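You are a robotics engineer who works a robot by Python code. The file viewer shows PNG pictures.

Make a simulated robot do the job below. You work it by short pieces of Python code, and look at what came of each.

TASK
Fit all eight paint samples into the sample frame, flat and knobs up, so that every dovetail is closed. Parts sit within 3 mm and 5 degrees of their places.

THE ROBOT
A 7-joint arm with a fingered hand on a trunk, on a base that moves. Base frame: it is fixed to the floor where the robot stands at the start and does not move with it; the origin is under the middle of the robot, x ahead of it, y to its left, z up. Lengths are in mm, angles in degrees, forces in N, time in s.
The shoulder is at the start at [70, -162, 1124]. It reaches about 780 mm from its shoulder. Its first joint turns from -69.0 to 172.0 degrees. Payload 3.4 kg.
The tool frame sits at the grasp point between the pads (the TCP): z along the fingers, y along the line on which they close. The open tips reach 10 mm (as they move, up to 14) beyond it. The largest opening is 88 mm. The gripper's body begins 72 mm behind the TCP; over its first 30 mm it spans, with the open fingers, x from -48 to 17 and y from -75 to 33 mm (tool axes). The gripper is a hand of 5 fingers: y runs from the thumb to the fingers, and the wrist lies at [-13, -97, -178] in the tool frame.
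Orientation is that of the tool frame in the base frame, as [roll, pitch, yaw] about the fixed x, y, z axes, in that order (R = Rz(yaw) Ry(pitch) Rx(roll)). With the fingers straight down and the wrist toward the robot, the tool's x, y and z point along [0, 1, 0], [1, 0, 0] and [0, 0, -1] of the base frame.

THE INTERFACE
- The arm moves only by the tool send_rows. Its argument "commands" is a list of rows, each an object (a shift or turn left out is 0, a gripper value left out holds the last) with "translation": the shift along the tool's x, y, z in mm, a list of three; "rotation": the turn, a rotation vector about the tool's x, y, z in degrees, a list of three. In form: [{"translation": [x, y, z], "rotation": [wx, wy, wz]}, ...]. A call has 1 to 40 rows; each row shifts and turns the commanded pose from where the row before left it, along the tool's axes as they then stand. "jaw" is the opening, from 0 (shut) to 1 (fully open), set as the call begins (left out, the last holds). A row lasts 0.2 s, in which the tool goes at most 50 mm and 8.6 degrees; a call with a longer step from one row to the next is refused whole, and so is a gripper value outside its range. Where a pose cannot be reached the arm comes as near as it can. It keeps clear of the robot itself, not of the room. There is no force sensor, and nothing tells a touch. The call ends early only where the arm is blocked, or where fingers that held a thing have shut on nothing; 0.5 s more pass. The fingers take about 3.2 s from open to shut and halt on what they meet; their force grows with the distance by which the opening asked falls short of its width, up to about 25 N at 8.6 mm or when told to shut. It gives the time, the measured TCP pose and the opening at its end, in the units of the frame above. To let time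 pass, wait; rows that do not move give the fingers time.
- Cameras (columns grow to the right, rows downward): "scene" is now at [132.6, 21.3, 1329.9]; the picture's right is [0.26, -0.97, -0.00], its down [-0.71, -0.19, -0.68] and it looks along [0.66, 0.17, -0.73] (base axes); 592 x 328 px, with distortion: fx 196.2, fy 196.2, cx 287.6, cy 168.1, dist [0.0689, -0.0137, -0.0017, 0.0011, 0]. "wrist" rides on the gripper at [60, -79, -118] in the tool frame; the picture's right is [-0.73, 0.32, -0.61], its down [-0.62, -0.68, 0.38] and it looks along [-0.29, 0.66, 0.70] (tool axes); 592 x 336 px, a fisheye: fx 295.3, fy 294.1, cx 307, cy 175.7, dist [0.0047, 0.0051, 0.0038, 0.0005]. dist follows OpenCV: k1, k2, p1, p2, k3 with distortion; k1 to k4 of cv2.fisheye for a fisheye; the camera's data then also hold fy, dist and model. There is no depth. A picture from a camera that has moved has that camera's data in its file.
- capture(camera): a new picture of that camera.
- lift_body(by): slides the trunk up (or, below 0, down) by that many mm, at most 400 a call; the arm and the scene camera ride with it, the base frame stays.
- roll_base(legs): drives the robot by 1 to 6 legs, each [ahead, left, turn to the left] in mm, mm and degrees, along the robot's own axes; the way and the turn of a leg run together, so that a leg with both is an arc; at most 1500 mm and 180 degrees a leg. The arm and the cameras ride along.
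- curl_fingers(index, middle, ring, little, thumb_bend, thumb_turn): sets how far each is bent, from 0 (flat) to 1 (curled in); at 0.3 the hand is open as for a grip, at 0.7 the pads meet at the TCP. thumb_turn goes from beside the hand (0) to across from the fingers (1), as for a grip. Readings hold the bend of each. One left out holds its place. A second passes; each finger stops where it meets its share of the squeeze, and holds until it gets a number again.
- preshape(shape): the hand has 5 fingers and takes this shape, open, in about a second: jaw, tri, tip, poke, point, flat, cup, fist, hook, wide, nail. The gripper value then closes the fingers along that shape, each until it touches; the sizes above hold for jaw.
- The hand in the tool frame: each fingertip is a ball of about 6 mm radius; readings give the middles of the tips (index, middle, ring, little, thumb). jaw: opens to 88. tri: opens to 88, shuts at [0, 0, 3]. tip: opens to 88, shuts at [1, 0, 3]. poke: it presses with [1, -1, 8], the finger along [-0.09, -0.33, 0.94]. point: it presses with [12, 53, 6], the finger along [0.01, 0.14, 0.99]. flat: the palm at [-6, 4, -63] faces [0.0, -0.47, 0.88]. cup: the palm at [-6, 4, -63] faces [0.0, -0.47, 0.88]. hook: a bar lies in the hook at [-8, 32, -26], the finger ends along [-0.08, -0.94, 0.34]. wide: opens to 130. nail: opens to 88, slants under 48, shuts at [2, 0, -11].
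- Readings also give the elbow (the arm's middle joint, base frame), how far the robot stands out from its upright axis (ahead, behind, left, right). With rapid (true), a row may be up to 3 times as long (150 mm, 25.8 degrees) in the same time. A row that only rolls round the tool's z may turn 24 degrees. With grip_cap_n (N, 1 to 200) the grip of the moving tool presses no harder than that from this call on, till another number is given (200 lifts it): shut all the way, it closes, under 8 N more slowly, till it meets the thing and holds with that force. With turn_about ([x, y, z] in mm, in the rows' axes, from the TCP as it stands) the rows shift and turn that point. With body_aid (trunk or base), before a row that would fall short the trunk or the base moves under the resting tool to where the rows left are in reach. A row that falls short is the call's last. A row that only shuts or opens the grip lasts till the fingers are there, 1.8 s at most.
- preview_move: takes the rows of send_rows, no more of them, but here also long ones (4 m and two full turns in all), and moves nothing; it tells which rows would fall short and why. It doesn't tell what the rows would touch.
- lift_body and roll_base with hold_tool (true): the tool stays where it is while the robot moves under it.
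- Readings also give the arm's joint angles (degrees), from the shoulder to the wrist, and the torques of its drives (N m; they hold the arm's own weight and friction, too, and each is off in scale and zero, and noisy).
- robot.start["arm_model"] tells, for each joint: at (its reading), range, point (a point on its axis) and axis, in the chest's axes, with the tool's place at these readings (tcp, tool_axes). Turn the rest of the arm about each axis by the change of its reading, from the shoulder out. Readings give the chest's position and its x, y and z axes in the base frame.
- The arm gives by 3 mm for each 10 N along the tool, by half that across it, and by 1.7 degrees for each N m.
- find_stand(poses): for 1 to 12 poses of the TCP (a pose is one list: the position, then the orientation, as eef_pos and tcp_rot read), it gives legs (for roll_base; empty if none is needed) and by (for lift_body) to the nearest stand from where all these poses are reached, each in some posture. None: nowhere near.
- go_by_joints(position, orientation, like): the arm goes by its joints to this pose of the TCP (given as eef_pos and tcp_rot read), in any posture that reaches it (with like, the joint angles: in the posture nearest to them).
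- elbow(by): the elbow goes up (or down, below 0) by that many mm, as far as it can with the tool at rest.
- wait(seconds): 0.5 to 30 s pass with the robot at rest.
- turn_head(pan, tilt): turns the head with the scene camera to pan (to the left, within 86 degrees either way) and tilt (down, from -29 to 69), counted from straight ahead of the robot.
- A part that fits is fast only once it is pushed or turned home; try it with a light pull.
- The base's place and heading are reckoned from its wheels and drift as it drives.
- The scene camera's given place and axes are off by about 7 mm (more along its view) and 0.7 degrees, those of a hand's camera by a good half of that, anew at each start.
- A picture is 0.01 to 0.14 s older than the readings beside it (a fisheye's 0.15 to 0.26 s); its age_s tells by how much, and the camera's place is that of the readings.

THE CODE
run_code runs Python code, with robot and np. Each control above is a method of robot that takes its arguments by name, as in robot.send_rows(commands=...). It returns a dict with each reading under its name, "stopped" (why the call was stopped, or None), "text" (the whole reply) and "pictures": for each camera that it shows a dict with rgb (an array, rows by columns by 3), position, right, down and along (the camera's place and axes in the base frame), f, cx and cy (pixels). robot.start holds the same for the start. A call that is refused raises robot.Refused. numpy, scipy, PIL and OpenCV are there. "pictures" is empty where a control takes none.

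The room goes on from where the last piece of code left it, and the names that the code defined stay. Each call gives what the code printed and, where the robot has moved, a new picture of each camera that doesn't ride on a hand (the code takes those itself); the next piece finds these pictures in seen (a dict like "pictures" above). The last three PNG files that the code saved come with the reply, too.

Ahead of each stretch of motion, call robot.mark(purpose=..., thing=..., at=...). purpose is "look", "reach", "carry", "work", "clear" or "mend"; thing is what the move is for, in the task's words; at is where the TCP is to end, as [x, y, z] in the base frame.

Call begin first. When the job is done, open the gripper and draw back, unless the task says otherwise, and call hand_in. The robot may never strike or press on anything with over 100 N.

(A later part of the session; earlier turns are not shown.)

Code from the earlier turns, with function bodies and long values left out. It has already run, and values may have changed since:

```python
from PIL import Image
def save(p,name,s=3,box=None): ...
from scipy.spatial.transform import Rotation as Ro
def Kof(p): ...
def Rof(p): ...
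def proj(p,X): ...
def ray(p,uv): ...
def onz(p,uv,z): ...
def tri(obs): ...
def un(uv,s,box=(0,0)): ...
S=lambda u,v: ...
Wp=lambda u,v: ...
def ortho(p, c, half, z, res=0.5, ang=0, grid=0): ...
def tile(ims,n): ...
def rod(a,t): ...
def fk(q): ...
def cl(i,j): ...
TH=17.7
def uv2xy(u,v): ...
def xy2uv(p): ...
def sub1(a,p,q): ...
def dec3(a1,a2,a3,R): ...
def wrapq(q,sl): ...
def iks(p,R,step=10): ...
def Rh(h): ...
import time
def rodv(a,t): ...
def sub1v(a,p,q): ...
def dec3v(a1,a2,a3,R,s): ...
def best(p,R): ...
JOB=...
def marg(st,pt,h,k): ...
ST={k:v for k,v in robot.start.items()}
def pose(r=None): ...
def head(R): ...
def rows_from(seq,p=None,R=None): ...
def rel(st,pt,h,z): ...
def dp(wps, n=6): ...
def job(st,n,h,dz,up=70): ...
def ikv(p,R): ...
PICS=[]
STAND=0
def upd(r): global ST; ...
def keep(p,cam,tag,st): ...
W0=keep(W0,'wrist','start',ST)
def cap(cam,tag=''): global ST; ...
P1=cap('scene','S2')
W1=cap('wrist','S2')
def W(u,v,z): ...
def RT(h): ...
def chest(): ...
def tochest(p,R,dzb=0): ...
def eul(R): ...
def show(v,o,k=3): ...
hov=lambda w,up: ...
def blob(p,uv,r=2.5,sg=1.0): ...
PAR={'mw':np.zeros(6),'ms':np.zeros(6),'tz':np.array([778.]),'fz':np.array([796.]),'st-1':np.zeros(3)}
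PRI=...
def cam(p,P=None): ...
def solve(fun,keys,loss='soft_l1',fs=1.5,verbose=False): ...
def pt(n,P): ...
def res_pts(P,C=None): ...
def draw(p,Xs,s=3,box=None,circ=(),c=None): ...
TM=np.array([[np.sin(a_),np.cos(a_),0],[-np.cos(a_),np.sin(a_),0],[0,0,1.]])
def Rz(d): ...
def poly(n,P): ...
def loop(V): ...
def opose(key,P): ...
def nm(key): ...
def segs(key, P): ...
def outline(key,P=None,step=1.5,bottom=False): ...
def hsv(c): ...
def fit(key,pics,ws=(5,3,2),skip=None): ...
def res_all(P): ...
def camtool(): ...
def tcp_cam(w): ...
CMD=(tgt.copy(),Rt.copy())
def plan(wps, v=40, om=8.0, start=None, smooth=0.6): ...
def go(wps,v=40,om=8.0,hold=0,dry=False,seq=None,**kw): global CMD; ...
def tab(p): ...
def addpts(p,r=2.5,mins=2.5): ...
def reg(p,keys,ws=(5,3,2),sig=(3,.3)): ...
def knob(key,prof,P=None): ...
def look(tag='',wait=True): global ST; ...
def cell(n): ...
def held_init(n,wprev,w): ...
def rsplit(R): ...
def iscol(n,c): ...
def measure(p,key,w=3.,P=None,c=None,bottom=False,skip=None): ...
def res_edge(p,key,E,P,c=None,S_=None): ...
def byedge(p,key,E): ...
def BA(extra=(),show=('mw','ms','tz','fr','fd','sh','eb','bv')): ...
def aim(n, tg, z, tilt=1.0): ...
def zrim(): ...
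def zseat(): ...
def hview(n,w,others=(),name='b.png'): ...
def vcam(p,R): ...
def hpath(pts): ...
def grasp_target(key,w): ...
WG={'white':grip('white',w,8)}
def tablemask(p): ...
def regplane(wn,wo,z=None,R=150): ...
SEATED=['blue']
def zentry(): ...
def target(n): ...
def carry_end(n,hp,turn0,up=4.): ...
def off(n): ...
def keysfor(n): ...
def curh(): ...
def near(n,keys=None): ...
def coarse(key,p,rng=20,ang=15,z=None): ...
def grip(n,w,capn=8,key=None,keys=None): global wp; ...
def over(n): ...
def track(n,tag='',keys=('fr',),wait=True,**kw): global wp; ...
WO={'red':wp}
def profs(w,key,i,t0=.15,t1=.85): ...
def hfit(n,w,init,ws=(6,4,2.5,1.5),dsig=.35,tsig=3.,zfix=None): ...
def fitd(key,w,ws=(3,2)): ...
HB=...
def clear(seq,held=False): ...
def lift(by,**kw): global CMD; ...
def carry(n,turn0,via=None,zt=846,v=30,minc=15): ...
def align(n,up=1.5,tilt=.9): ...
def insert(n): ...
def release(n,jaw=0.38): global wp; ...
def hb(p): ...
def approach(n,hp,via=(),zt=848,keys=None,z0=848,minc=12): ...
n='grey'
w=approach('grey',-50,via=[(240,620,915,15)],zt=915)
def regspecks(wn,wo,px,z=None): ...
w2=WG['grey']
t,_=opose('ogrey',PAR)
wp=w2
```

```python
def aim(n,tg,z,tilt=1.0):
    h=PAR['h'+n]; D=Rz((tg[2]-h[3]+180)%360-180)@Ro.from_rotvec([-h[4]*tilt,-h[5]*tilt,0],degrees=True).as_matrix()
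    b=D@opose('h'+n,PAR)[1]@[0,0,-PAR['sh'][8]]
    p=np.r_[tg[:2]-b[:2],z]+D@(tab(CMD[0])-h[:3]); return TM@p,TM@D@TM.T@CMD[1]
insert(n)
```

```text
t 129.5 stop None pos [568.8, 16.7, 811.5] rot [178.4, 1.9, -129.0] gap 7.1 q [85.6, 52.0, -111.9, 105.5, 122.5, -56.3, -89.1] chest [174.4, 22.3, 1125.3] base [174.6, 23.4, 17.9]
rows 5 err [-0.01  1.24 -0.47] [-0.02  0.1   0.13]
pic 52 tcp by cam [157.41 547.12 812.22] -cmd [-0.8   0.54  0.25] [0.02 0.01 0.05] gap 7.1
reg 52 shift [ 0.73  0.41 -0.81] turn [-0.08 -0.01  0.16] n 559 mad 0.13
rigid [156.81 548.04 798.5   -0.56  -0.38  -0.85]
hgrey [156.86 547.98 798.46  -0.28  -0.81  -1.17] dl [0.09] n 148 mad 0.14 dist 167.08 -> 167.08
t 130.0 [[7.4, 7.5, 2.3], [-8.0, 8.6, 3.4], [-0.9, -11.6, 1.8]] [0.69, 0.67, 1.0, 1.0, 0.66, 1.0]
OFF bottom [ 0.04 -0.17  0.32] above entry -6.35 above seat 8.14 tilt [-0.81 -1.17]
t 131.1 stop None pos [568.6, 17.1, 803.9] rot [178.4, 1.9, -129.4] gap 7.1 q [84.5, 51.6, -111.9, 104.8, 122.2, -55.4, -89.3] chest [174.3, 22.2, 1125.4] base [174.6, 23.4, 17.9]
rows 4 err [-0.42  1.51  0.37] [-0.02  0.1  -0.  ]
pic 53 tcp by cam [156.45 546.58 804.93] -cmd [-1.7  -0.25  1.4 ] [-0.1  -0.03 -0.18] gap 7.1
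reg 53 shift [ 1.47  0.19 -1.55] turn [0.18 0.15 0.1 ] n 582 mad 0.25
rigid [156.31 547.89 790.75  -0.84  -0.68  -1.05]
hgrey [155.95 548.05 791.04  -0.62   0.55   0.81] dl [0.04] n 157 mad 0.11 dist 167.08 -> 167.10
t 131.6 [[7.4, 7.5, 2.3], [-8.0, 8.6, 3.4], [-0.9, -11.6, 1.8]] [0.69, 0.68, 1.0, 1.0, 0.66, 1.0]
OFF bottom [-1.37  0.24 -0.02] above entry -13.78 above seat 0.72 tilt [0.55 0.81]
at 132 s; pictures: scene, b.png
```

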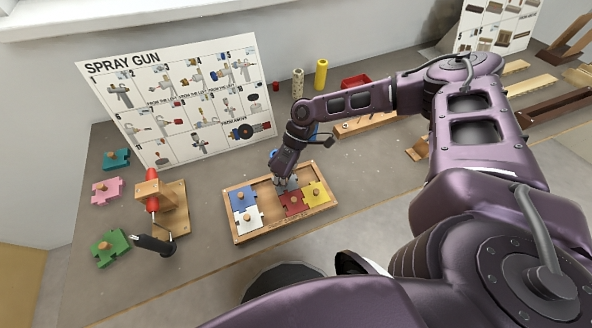

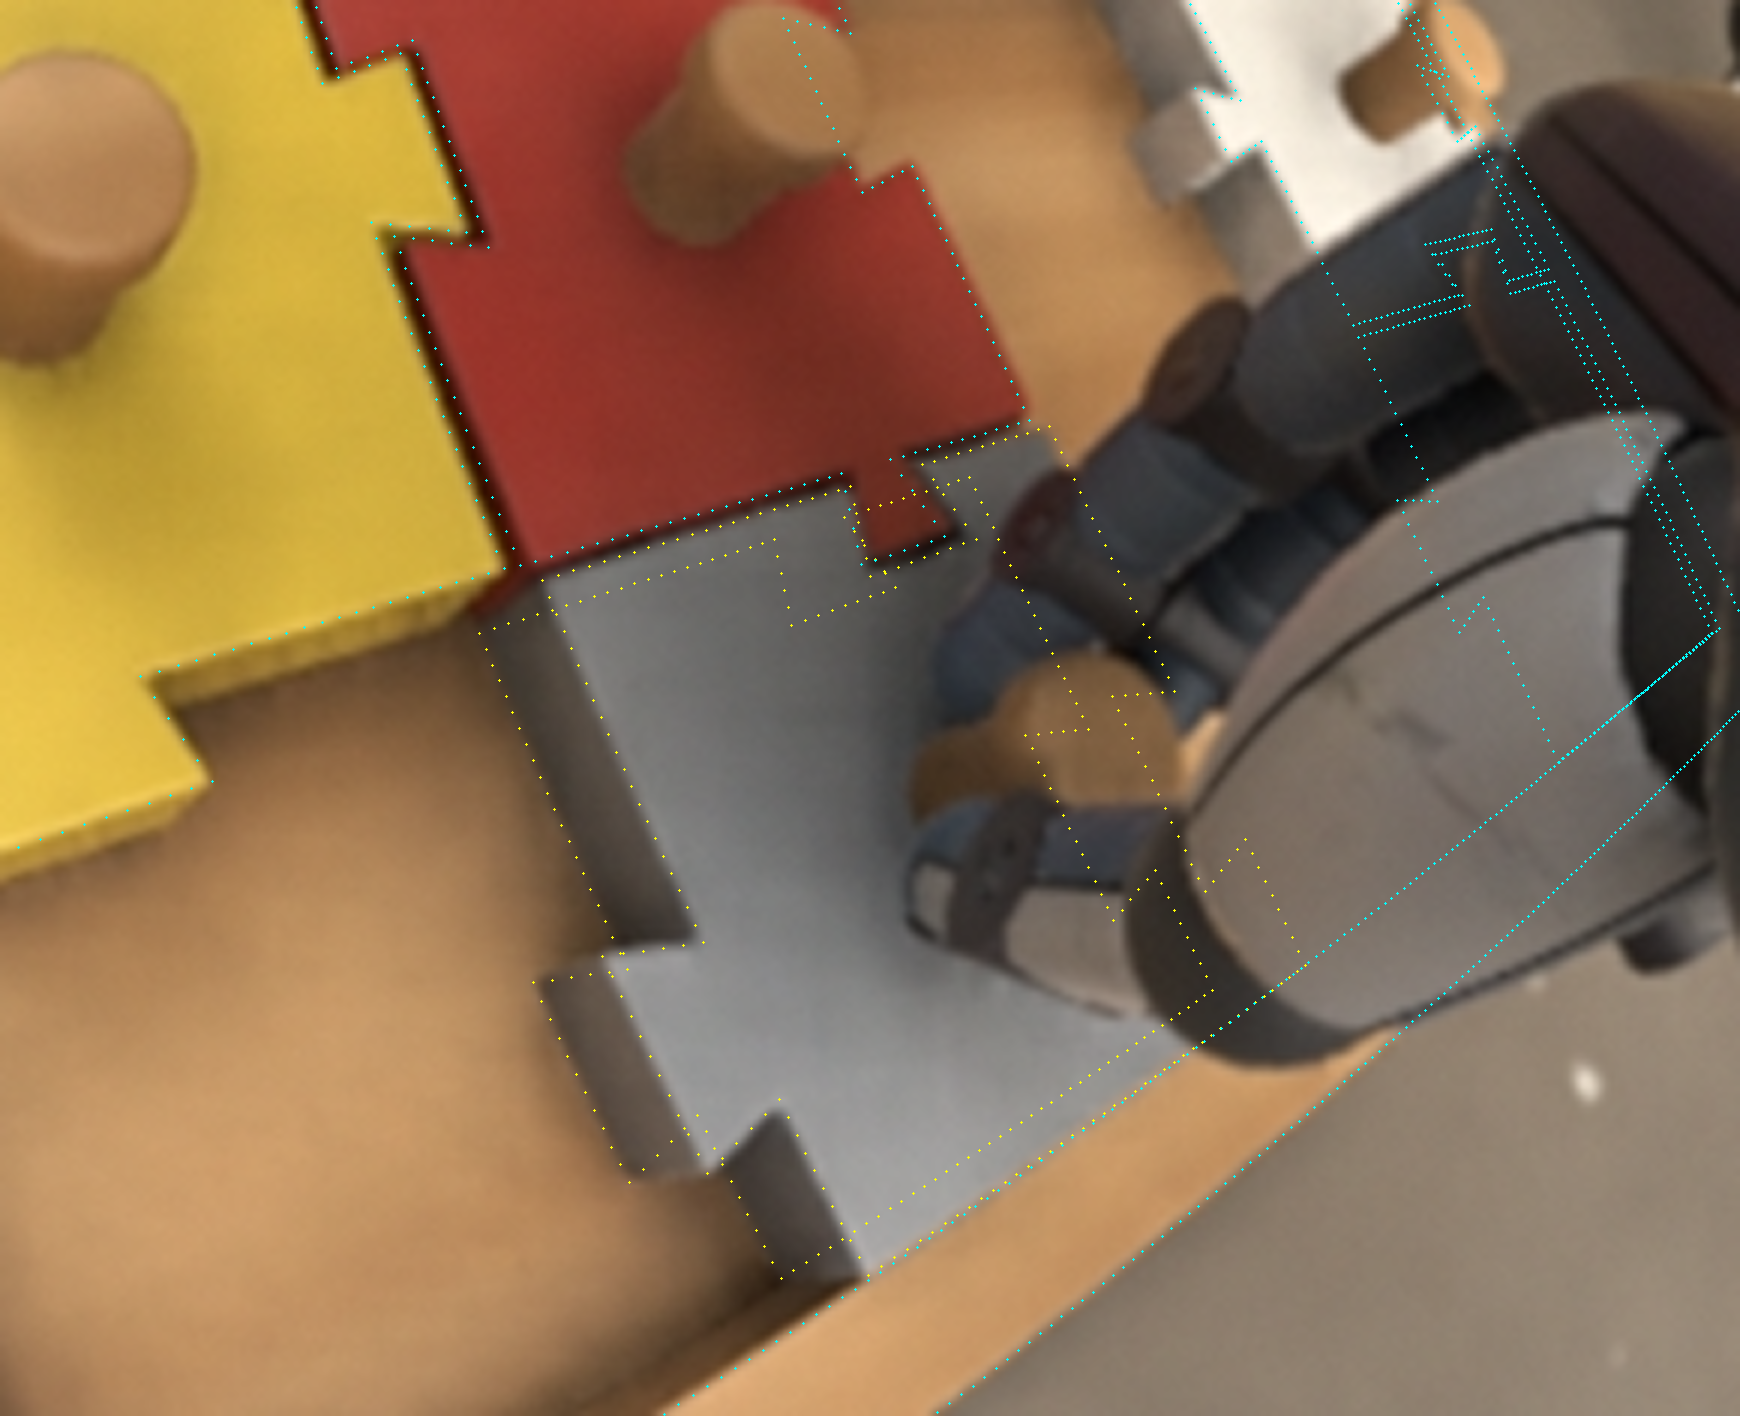

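```python
def survey(w,ms,ref):
    reg(w,ref,(3,1.5),(1,.13))
    for m in ms:
        if m not in SEATED: h=PAR['h'+m]; PAR['s'+m]=np.r_[h[:2],h[3]]
        fitd('s'+m,w,(3,2,1.5))
survey(PICS[52],['red'],['fr','syellow','swhite'])
survey(wp,['red','grey'],['fr','syellow','swhite'])
Image.fromarray(ortho(cam(wp),W(157,515,0),(125,85),zseat(),.14,TH-.49,33)).save('a.png')
```

```text
reg 52 shift [ 0.72  0.38 -0.78] turn [-0.07 -0.01  0.17] n 427 mad 0.15
sred [156.53 481.76  -0.69] off cell [ 0.   -0.42 -0.2 ] sd [0.05 0.05 0.09] dl [-0.06] n 127
reg 53 shift [ 1.45  0.21 -1.45] turn [0.18 0.16 0.11] n 450 mad 0.21
sred [155.85 481.56   0.2 ] off cell [-0.68 -0.63  0.69] sd [0.04 0.04 0.07] dl [-0.03] n 150
sgrey [155.48 548.13  -0.51] off cell [-1.6   0.03 -0.02] sd [0.03 0.03 0.06] dl [0.21] n 154
at 132 s; pictures: a.png
```

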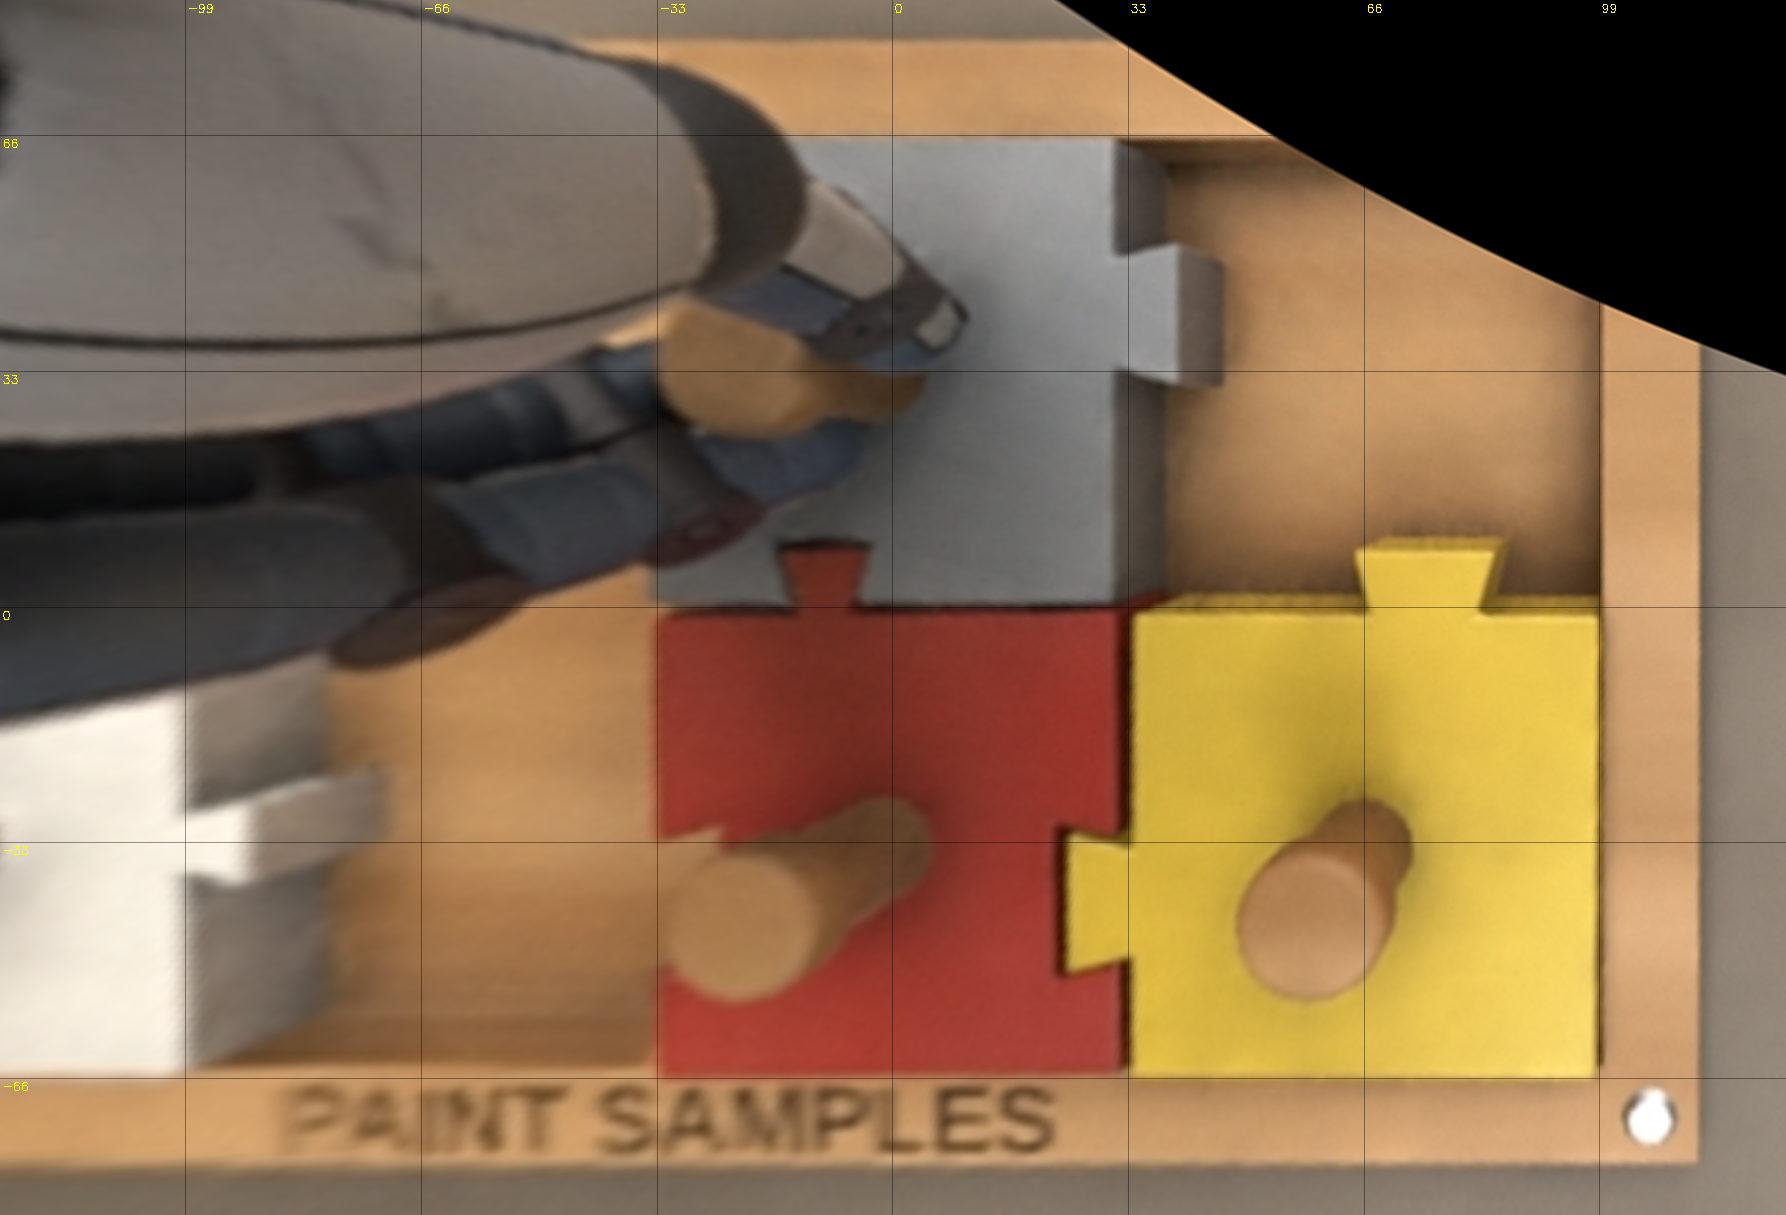

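```python
go([(CMD[0]+TM@[2.3,0,0],CMD[1])],v=1)
track(n,'grey slid',['fr','syellow','swhite']); off(n); survey(wp,['red','grey'],['fr','syellow','swhite'])
Image.fromarray(ortho(cam(wp),W(157,515,0),(125,85),zseat(),.2,TH-.49,33)).save('a.png')
```

```text
t 132.4 stop None pos [571.3, 14.8, 804.9] rot [178.4, 2.0, -129.4] gap 7.1 q [84.4, 52.0, -111.8, 104.6, 122.3, -55.7, -89.8] chest [174.1, 22.4, 1125.3] base [174.6, 23.4, 17.9]
rows 4 err [1.58 1.4  1.37] [ 0.06  0.03 -0.  ]
pic 54 tcp by cam [160.14 547.73 804.8 ] -cmd [-0.3   0.9   1.27] [-0.08 -0.05 -0.04] gap 7.1
reg 54 shift [ 0.2  -0.72 -1.34] turn [ 0.15  0.14 -0.01] n 449 mad 0.21
rigid [158.47 548.4  790.97  -0.6    0.53   0.77]
hgrey [158.39 548.34 791.02  -0.56   0.2    0.47] dl [0.02] n 154 mad 0.11 dist 167.16 -> 167.18
t 132.9 [[7.4, 7.5, 2.3], [-8.0, 8.6, 3.4], [-0.9, -11.6, 1.8]] [0.69, 0.67, 1.0, 1.0, 0.66, 1.0]
OFF bottom [ 1.52  0.61 -0.28] above entry -13.80 above seat 0.70 tilt [0.2  0.47]
reg 54 shift [ 0.2  -0.72 -1.34] turn [ 0.15  0.14 -0.01] n 449 mad 0.20
sred [156.45 481.5   -1.05] off cell [-0.08 -0.68 -0.56] sd [0.05 0.03 0.09] dl [-0.19] n 158
sgrey [157.99 548.39  -0.53] off cell [ 0.9   0.29 -0.04] sd [0.03 0.03 0.05] dl [0.2] n 153
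at 133 s; pictures: scene, a.png
```

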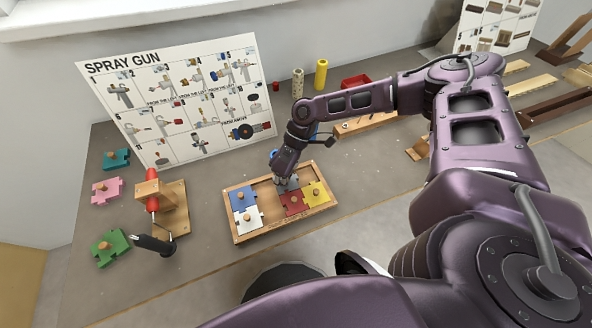

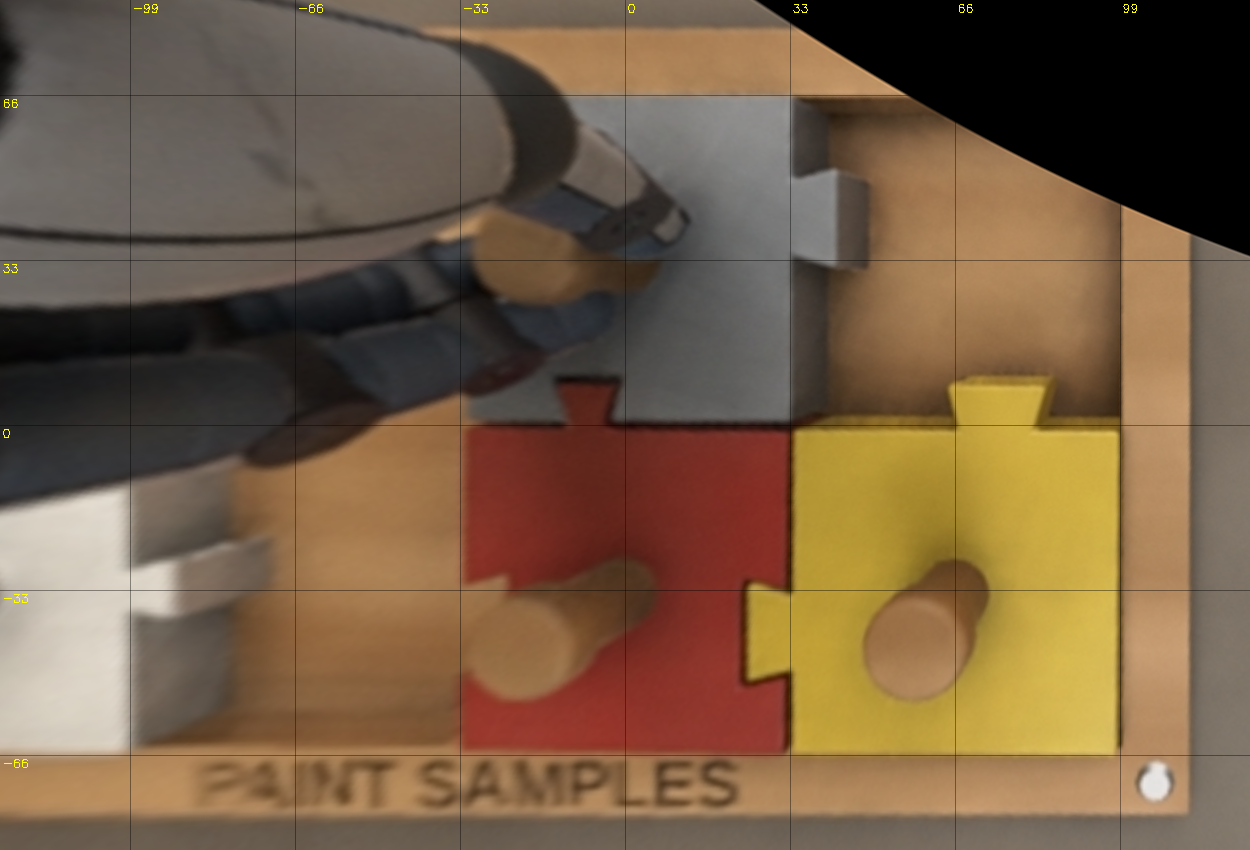

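```python
go([(CMD[0]+TM@[-.9,-.2,0],CMD[1])],v=.5)
track(n,'grey centred',['fr','syellow','swhite']); survey(wp,['red','grey'],['fr','syellow','swhite'])
if np.abs((PAR['sgrey']-cell('grey'))[:2]).max()<.55:
    release('grey'); survey(wp,['red','grey'],['fr','syellow','swhite'])
Image.fromarray(ortho(cam(wp),W(157,515,0),(125,85),zseat(),.2,TH-.49,33)).save('a.png')
```

```text
t 133.6 stop None pos [571.3, 14.8, 804.9] rot [178.4, 1.9, -129.5] gap 7.0 q [84.4, 52.0, -111.8, 104.6, 122.3, -55.7, -89.8] chest [174.2, 22.3, 1125.3] base [174.6, 23.4, 17.9]
rows 3 err [2.04 0.6  1.37] [-0.02  0.1  -0.1 ]
pic 55 tcp by cam [159.95 547.65 805.02] -cmd [0.41 1.02 1.49] [-0.05 -0.04 -0.05] gap 5.8
reg 55 shift [ 0.14 -0.71 -1.35] turn [ 0.13  0.15 -0.  ] n 450 mad 0.19
rigid [158.14 548.21 791.23  -0.56   0.21   0.48]
hgrey [158.35 548.35 791.02  -0.59   0.26   0.6 ] dl [0.04] n 157 mad 0.11 dist 167.18 -> 167.21
t 134.1 [[7.4, 7.5, 2.3], [-7.9, 8.1, 4.1], [-0.7, -11.2, 2.6]] [0.69, 0.67, 1.0, 1.0, 0.67, 1.0]
reg 55 shift [ 0.14 -0.71 -1.35] turn [ 0.13  0.15 -0.  ] n 450 mad 0.19
sred [156.47 481.5   -1.16] off cell [-0.05 -0.69 -0.67] sd [0.06 0.03 0.09] dl [-0.17] n 149
sgrey [157.97 548.39  -0.54] off cell [ 0.89  0.29 -0.05] sd [0.03 0.03 0.05] dl [0.22] n 156
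at 134 s; pictures: scene, a.png
```

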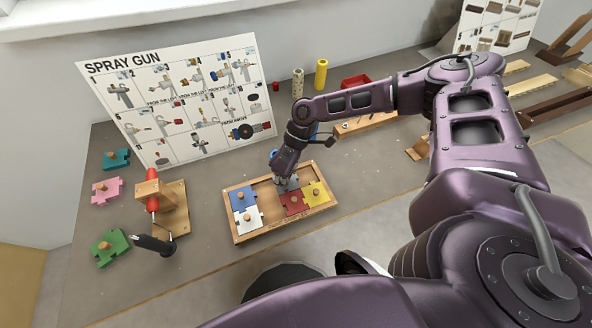

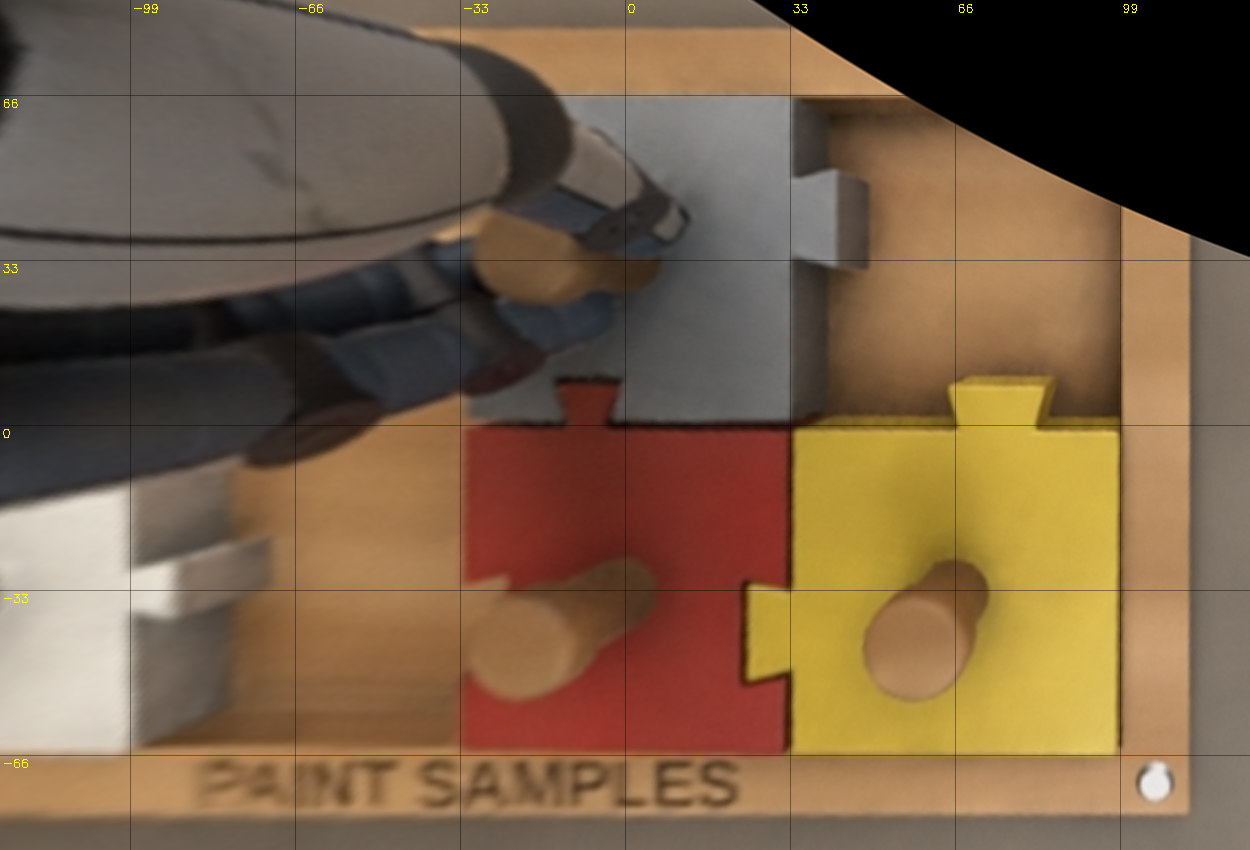

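```python
go([(CMD[0]+TM@[-.7,0,0],CMD[1])],v=.5)
track(n,'grey centred',['fr','syellow','swhite']); survey(wp,['red','grey'],['fr','syellow','swhite'])
d=PAR['sgrey']-cell('grey')
if -.3<d[0]<.75:
    release('grey'); survey(wp,['red','grey'],['fr','syellow','swhite'])
Image.fromarray(ortho(cam(wp),W(157,515,0),(125,85),zseat(),.2,TH-.49,33)).save('a.png')
```

```text
t 134.7 stop None pos [570.9, 15.2, 805.1] rot [178.5, 2.0, -129.5] gap 5.6 q [84.4, 52.0, -111.8, 104.7, 122.2, -55.6, -89.6] chest [174.0, 22.2, 1125.4] base [174.6, 23.4, 17.9]
rows 2 err [1.86 0.33 1.57] [-0.   -0.04 -0.11]
pic 56 tcp by cam [159.61 547.53 804.99] -cmd [0.76 0.91 1.46] [-0.05 -0.06 -0.08] gap 5.5
reg 56 shift [ 0.26 -0.77 -1.35] turn [ 0.14  0.17 -0.04] n 452 mad 0.20
rigid [158.08 548.24 791.03  -0.65   0.27   0.6 ]
hgrey [158.32 548.39 790.83  -0.54   0.01   0.37] dl [0.01] n 151 mad 0.15 dist 167.21 -> 167.22
t 135.2 [[7.0, 6.9, 3.0], [-7.9, 8.1, 4.1], [-0.7, -11.2, 2.6]] [0.7, 0.68, 1.0, 1.0, 0.67, 1.0]
reg 56 shift [ 0.26 -0.77 -1.35] turn [ 0.14  0.17 -0.04] n 452 mad 0.20
sred [156.43 481.52  -1.02] off cell [-0.09 -0.67 -0.54] sd [0.05 0.03 0.09] dl [-0.18] n 156
sgrey [158.05 548.43  -0.57] off cell [ 0.96  0.32 -0.08] sd [0.03 0.03 0.05] dl [0.13] n 153
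at 135 s; pictures: scene, a.png
```

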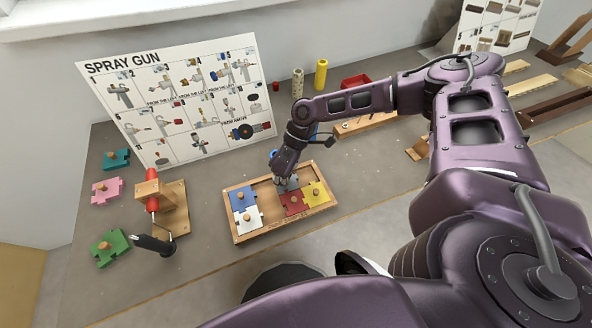

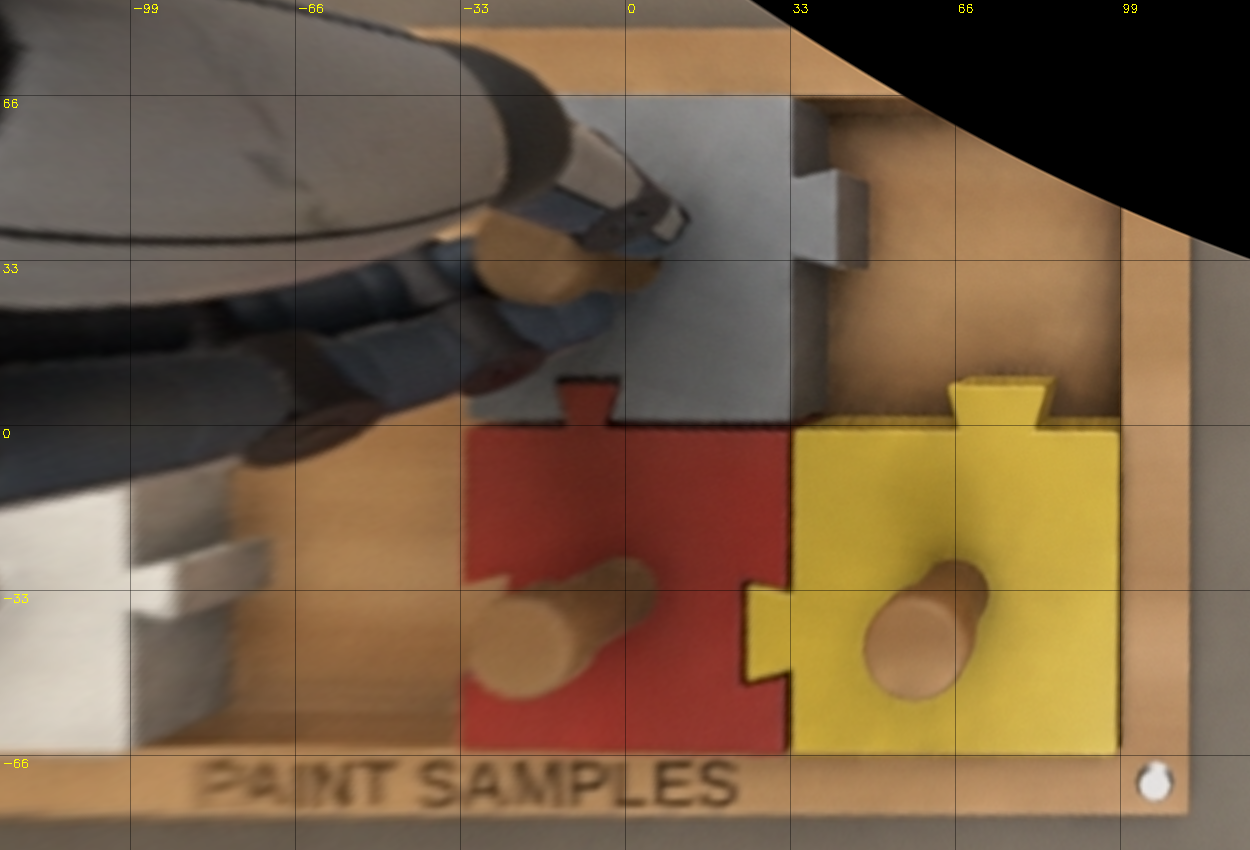

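```python
release('grey'); survey(wp,['red','grey'],['fr','syellow','swhite'])
a,b=WO['red'],WO['yellow']
for nm_,pa,pb in(('estop',(619,364),(547,299)),('led',(234,419),(191,445)),('column foot',(303,428),(262,430)),('cross L',(742,298),(642,207)),('cross R',(1050,297),(928,153))):
    X,e=tri([(cam(a),un(pa,3)),(cam(b),un(pb,3))]); print(nm_,tab(X).round(),np.array(e).round(1).tolist())
save(PICS[25],'a.png',3); save(WO['red'],'b.png',5,(230,0,500,150))
```

```text
t 136.8 stop None pos [569.4, 15.6, 803.3] rot [178.5, 1.8, -129.4] gap 35.0 q [84.3, 51.8, -111.8, 104.7, 122.1, -55.5, -89.5] chest [174.3, 22.3, 1125.3] base [174.6, 23.4, 17.9]
pic 57 tcp by cam [157.4  547.34 803.64] -cmd [-1.45  0.72  0.11] [-0.08 -0.03 -0.15] gap 35.0
reg 57 shift [ 1.55 -0.6  -0.52] turn [0.2  0.11 0.1 ] n 569 mad 0.16
sgrey [157.97 548.35  -0.49] off cell [ 0.88  0.25 -0.  ] sd [0.03 0.03 0.06] dl [0.16] n 146
hgrey [158.27 548.34 790.89  -0.57   0.29   0.34] dl [0.05] n 147 mad 0.11 dist 166.84 -> 166.21
seat 790.3179293818554
reg 57 shift [ 1.55 -0.42 -0.62] turn [0.13 0.11 0.09] n 434 mad 0.20
sred [156.47 481.48  -1.12] off cell [-0.05 -0.7  -0.63] sd [0.05 0.03 0.08] dl [-0.2] n 153
sgrey [158.05 548.4   -0.54] off cell [ 0.96  0.3  -0.05] sd [0.03 0.03 0.06] dl [0.14] n 146
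estop [-141.  108.  270.] [[0.1, -0.2], [-0.0, 0.3]]
led [220. 105. 263.] [[0.0, -0.2], [0.0, 0.2]]
column foot [164. 127. 274.] [[0.2, -1.1], [0.1, 1.1]]
cross L [-371.   -3.  207.] [[0.2, -0.6], [-0.1, 0.6]]
cross R [-1014.    -1.   199.] [[-0.0, 0.0], [0.0, -0.0]]
at 137 s; pictures: scene, a.png, b.png
```

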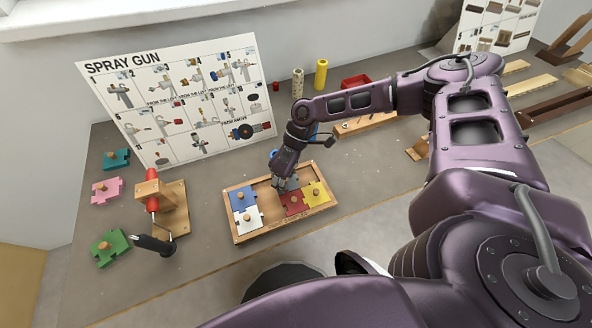

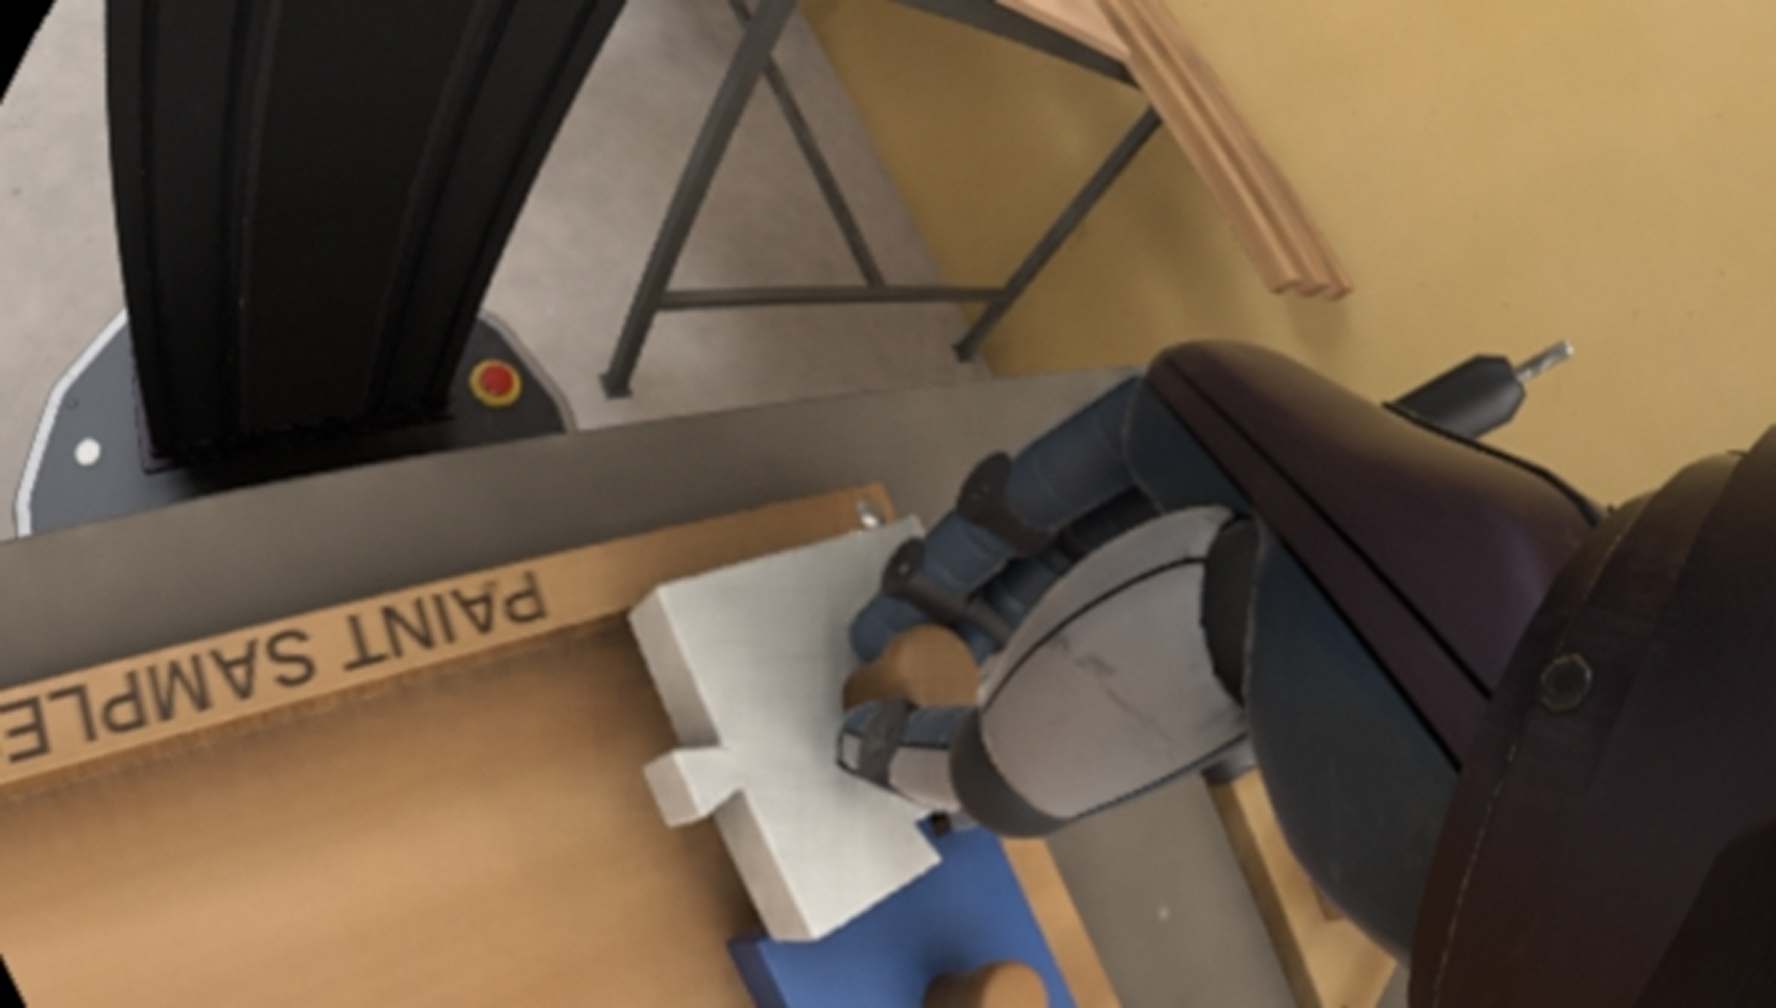

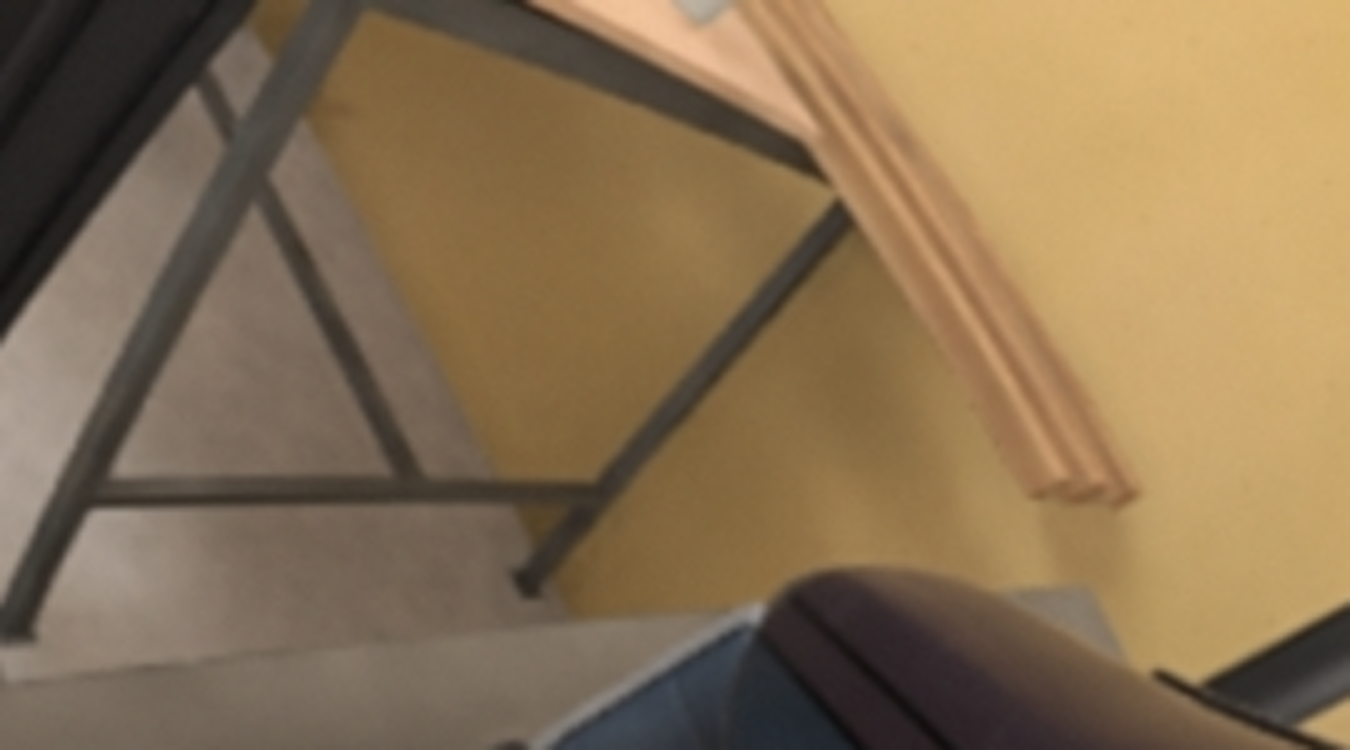

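```python
HB[:]=[b for b in HB if b[0] not in((60,-82,-122),(62,-92,-138))]+[((62,-85,-124),18),((60,-94,-140),10)]
for nm_,obs in dict(rtop=[(W0,(417,318)),(W1,(478,697)),(P1,(396,709)),(PICS[25],(1569,347)),(WO['red'],(1582,347)),(WO['grey'],(1503,223))]).items():
    X,e=tri([(cam(p),un(u,3)) for p,u in obs]); print(nm_,tab(X),np.array(e).round(1).tolist())
print('green',[(h,min(clear([(W(*PAR['ogreen'][:2],z),RT(h)) for z in(795,820,850,880,910)]).values(),default=70)) for h in range(0,181,15)])
print('pink',[(h,min(clear([(W(*PAR['opink'][:2],z),RT(h)) for z in(795,820,850,880,910)]).values(),default=70)) for h in range(-90,181,15)])
print('teal',[(h,min(clear([(W(*PAR['oteal'][:2],z),RT(h)) for z in(795,820,850,880,910)]).values(),default=70)) for h in range(-120,121,15)])
for n_,r in(('green',-112.6),('pink',-2),('teal',181.5),('tealB',-178.5)): m=n_.replace('B',''); JOB[n_]=(tuple(PAR['o'+m][:2]),tuple(cell(m)[:2]),r,None)
HS=dict(green=(0,15,30,85,120,135,150),pink=(-53,-20,0,37,70,100),teal=(-90,-70,-55,-40,-20),tealB=(20,40,55))
def standok(u,v,a):
    if np.hypot(u+400,v+4)<320 or (u<-400 and v<310): return False
    c=Rz(a)[:2,:2]; pts=np.array([[x,y] for x in(-140,0,140) for y in(-210,-120,-30)])@c.T+[u,v]
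    return not(((pts[:,0]<-320)&(pts[:,1]<60)).any() or (pts[:,1]>370).any())
t=time.time(); res=[]
for u in(-350,-290,-230,-170,-110,-40):
  for v in(130,190,250,320):
    for a in(-20,0,20,40,60):
      if not standok(u,v,a): continue
      st=(u,v,a); o_={}
      for n_,hs in HS.items():
        c_=[]
        for h in hs:
          for dz in(-600,-540,-470,-400,-330):
            j=job(st,n_,h,dz,130); m=min(best(j[0][0],Rh(j[0][1]))[0],best(j[3][0],Rh(j[3][1]))[0])
            if m>8: c_.append((m,h,dz))
        o_[n_]=max([(int(dp(job(st,n_,h,dz,130))[0]),h,dz) for m,h,dz in sorted(c_)[-5:]],default=(-99,0,0))
      res.append((st,o_))
print(time.time()-t,len(res))
for grp in[['green'],['pink'],['teal'],['tealB'],['green','pink'],['pink','teal'],['pink','tealB'],['green','pink','teal'],['green','pink','tealB']]:
    print(grp)
    for st,o_ in sorted(res,key=lambda r:-min(r[1][k][0] for k in grp))[:3]: print('   ',st,[o_[k] for k in grp])
```

```text
rtop [-166.16  482.74  929.97] [[0.1, 0.4], [0.7, -0.0], [-0.9, -0.2], [-0.9, -0.4], [0.0, -0.1], [-0.2, 0.1]]
green [(0, 52), (15, 50), (30, 30), (45, 16), (60, 13), (75, 22), (90, 14), (105, 11), (120, 27), (135, 25), (150, 14), (165, 16), (180, 30)]
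pink [(-90, 69), (-75, 69), (-60, 68), (-45, 70), (-30, 70), (-15, 67), (0, 65), (15, 67), (30, 57), (45, 52), (60, 55), (75, 43), (90, 37), (105, 41), (120, 26), (135, 22), (150, 32), (165, 24), (180, 29)]
teal [(-120, 42), (-105, 40), (-90, 41), (-75, 40), (-60, 42), (-45, 36), (-30, 34), (-15, 34), (0, 36), (15, 31), (30, 20), (45, 11), (60, -3), (75, -14), (90, -31), (105, -43), (120, -36)]
16.997819662094116 48
['green']
    (-350, 320, -20) [(31, 120, -600)]
    (-170, 250, 20) [(20, 135, -600)]
    (-350, 320, 0) [(19, 85, -600)]
['pink']
    (-350, 320, -20) [(28, 37, -540)]
    (-290, 320, 0) [(25, 37, -600)]
    (-290, 320, -20) [(24, 70, -470)]
['teal']
    (-230, 320, 0) [(-3, -20, -540)]
    (-170, 320, 20) [(-4, -20, -540)]
    (-290, 320, -20) [(-7, -20, -400)]
['tealB']
    (-40, 130, 60) [(19, 20, -330)]
    (-110, 190, 60) [(10, 20, -330)]
    (-40, 190, 60) [(10, 20, -330)]
['green', 'pink']
    (-350, 320, -20) [(31, 120, -600), (28, 37, -540)]
    (-290, 320, -20) [(19, 85, -600), (24, 70, -470)]
    (-290, 320, 0) [(19, 120, -600), (25, 37, -600)]
['pink', 'teal']
    (-230, 320, 0) [(19, 70, -540), (-3, -20, -540)]
    (-170, 320, 20) [(18, 37, -600), (-4, -20, -540)]
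    (-290, 320, -20) [(24, 70, -470), (-7, -20, -400)]
['pink', 'tealB']
    (-40, 130, 60) [(17, 37, -540), (19, 20, -330)]
    (-110, 190, 60) [(15, 37, -600), (10, 20, -330)]
    (-40, 190, 60) [(11, 37, -540), (10, 20, -330)]
['green', 'pink', 'teal']
    (-230, 320, 0) [(18, 135, -600), (19, 70, -540), (-3, -20, -540)]
    (-170, 320, 20) [(15, 135, -600), (18, 37, -600), (-4, -20, -540)]
    (-290, 320, -20) [(19, 85, -600), (24, 70, -470), (-7, -20, -400)]
['green', 'pink', 'tealB']
    (-40, 130, 60) [(14, 85, -600), (17, 37, -540), (19, 20, -330)]
    (-170, 250, 40) [(11, 150, -600), (17, 37, -600), (7, 55, -540)]
    (-40, 250, 60) [(7, 150, -600), (11, 37, -600), (8, 55, -540)]
at 137 s; pictures: none, as the robot has not moved
```

```python
def prev_from(st,dzb,pts):
    # pts (u,v,z,h) as seen from stand st with the trunk dzb higher, previewed from here
    c,A=chest(); a0=np.degrees(np.arctan2(A[1,0],A[0,0])); pc=A.T@(CMD[0]-c); last=np.r_[pc[:2],CMD[0][2],(head(CMD[1])-a0+180)%360-180]; out=[]; idx=[]
    for k,p in enumerate(pts):
        s=p[4] if len(p)>4 else st; q,h=rel(s,p[:2],p[3],p[2]-(p[5] if len(p)>5 else dzb)); b=np.r_[q,h]; m=int(abs(b[3]-last[3])//120)+1
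        for t in np.arange(1,m+1)/m: x=last+(b-last)*t; out.append((np.r_[c[:2]+Rz(a0)[:2,:2]@x[:2],x[2]],Rh(x[3]+a0))); idx.append(k)
        last=b
    try: return robot.preview_move(commands=rows_from(out,*CMD))['text'].split('\n')[0],idx
    except robot.Refused as e: return str(e)
g,pk,tl=[PAR['o'+m][:2] for m in('green','pink','teal')]; cg,cp_,ct=[cell(m)[:2] for m in('green','pink','teal')]
for st in[(-170,250,20),(-190,280,10),(-215,300,5)]:
  for dzb in(200,240,280):
    pts=[(*g,960,127),(*g,795,127),(*g,985,127),(-90,560,985,90),(*cg,860,14),(*cg,803,14),(*cg,860,14),(-60,600,950,25),(*pk,950,37),(*pk,795,37),(*pk,950,37),(-60,640,950,37),(*cp_,860,35),(*cp_,803,35)]
    print(st,dzb,standok(*st),prev_from(st,dzb,pts)[0],int(dp([rel(st,p[:2],p[3],p[2]-1125-dzb) for p in pts])[0]))
  print('teal',[(dzb,[int(best(*(lambda x:(x[0],Rh(x[1])))(rel(st,tl,h,795-1125-dzb)))[0]) for h in(-55,-40,-25)]) for dzb in(0,80,160,240)])
```

```text
(-170, 250, 20) 200 True every row is in reach 2
(-170, 250, 20) 240 True every row is in reach 10
(-170, 250, 20) 280 True every row is in reach 14
teal [(0, [4, 9, 13]), (80, [6, 12, 16]), (160, [-30, -30, 10]), (240, [-30, -30, -30])]
(-190, 280, 10) 200 True every row is in reach 2
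(-190, 280, 10) 240 True every row is in reach 9
(-190, 280, 10) 280 True every row is in reach 17
teal [(0, [5, 9, 13]), (80, [5, 11, 15]), (160, [-30, -30, 14]), (240, [-30, -30, -30])]
(-215, 300, 5) 200 True every row is in reach 1
(-215, 300, 5) 240 True every row is in reach 9
(-215, 300, 5) 280 True every row is in reach 17
teal [(0, [6, 9, 12]), (80, [5, 10, 14]), (160, [-30, 9, 16]), (240, [-30, -30, -30])]
at 137 s; pictures: scene
```

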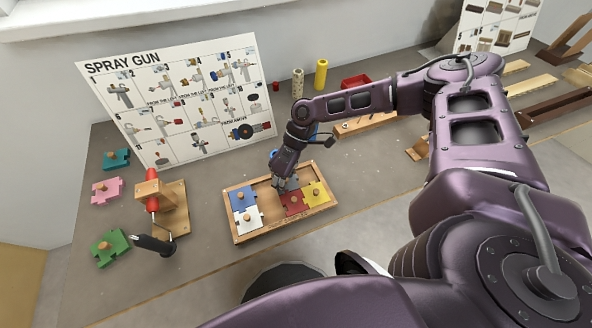

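```python
def leg_to(u,v,a):
    x,y,hd=ST['robot x, y, heading']; d=Rz(-hd)[:2,:2]@(uv2xy(u,v)-[x,y]); th=np.radians(a+TH-hd)
    V=np.array([[np.sin(th),np.cos(th)-1],[1-np.cos(th),np.sin(th)]])/th if abs(th)>1e-4 else np.eye(2)
    return [float(z) for z in np.linalg.solve(V,d)]+[float(np.degrees(th))]
def drive(*sts):
    global CMD,STAND
    b0=np.array(ST['robot x, y, heading']); l=leg_to(*sts[0]); print('leg',l); r=upd(robot.roll_base(legs=[l])); b1=np.array(ST['robot x, y, heading'])
    Z=Rz(b1[2]-b0[2]); CMD=(Z@(CMD[0]-[*b0[:2],0])+[*b1[:2],0],Z@CMD[1])
    PAR['st%d'%(STAND+1)]=PAR.get('st%d'%STAND,np.zeros(3)).copy(); STAND+=1; PRI['st%d'%STAND]=(np.zeros(3),np.array([8,8,1.]))
    print('base',xy2uv(b1[:2]),b1[2]-TH,'err',pose()[0]-CMD[0],Ro.from_matrix(pose()[1]@CMD[1].T).as_rotvec(degrees=True)); return r
robot.mark(purpose='reach',thing='green paint sample',at=[float(x) for x in W(*g,795)])
lift(270)
drive((-180,265,15))
w=look('L1'); P9=cap('scene','L1')
ks=['fr']+['s'+m for m in SEATED]+['ogreen','opink','oteal']
Image.fromarray(draw(w,[(outline(k,step=4),(255,255,0)) for k in ks[-3:]],3)).save('a.png')
Image.fromarray(draw(P9,[(outline(k,step=8),(255,255,0)) for k in ks],3)).save('b.png')
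```

```text
t 141.1 stop None pos [570.2, 15.4, 1073.2] rot [178.5, 1.8, -129.4] gap 35.0 q [85.3, 51.5, -113.2, 104.6, 123.0, -54.9, -90.1] chest [174.7, 22.2, 1393.8] base [174.6, 23.4, 17.9]
err [ 1.16  0.53 -0.33]
leg [118.95571926890541, 197.3802927905419, 14.800000000000004]
t 143.2 stop None pos [582.5, 337.5, 1073.6] rot [178.5, 1.9, -114.8] gap 35.0 q [85.4, 51.5, -113.2, 104.7, 122.9, -54.9, -89.9] chest [196.0, 244.5, 1394.1] base [195.5, 246.4, 32.2]
base [-175.3   261.16] 14.500000000000004 err [2.67 1.94 0.07] [-0.08 -0.    0.29]
pic 58 tcp by cam [-143.58  656.15 1074.84] -cmd [-0.19  1.75  1.31] [-0.14 -0.06  0.31] gap 35.0
at 144 s; pictures: scene, a.png, b.png
```

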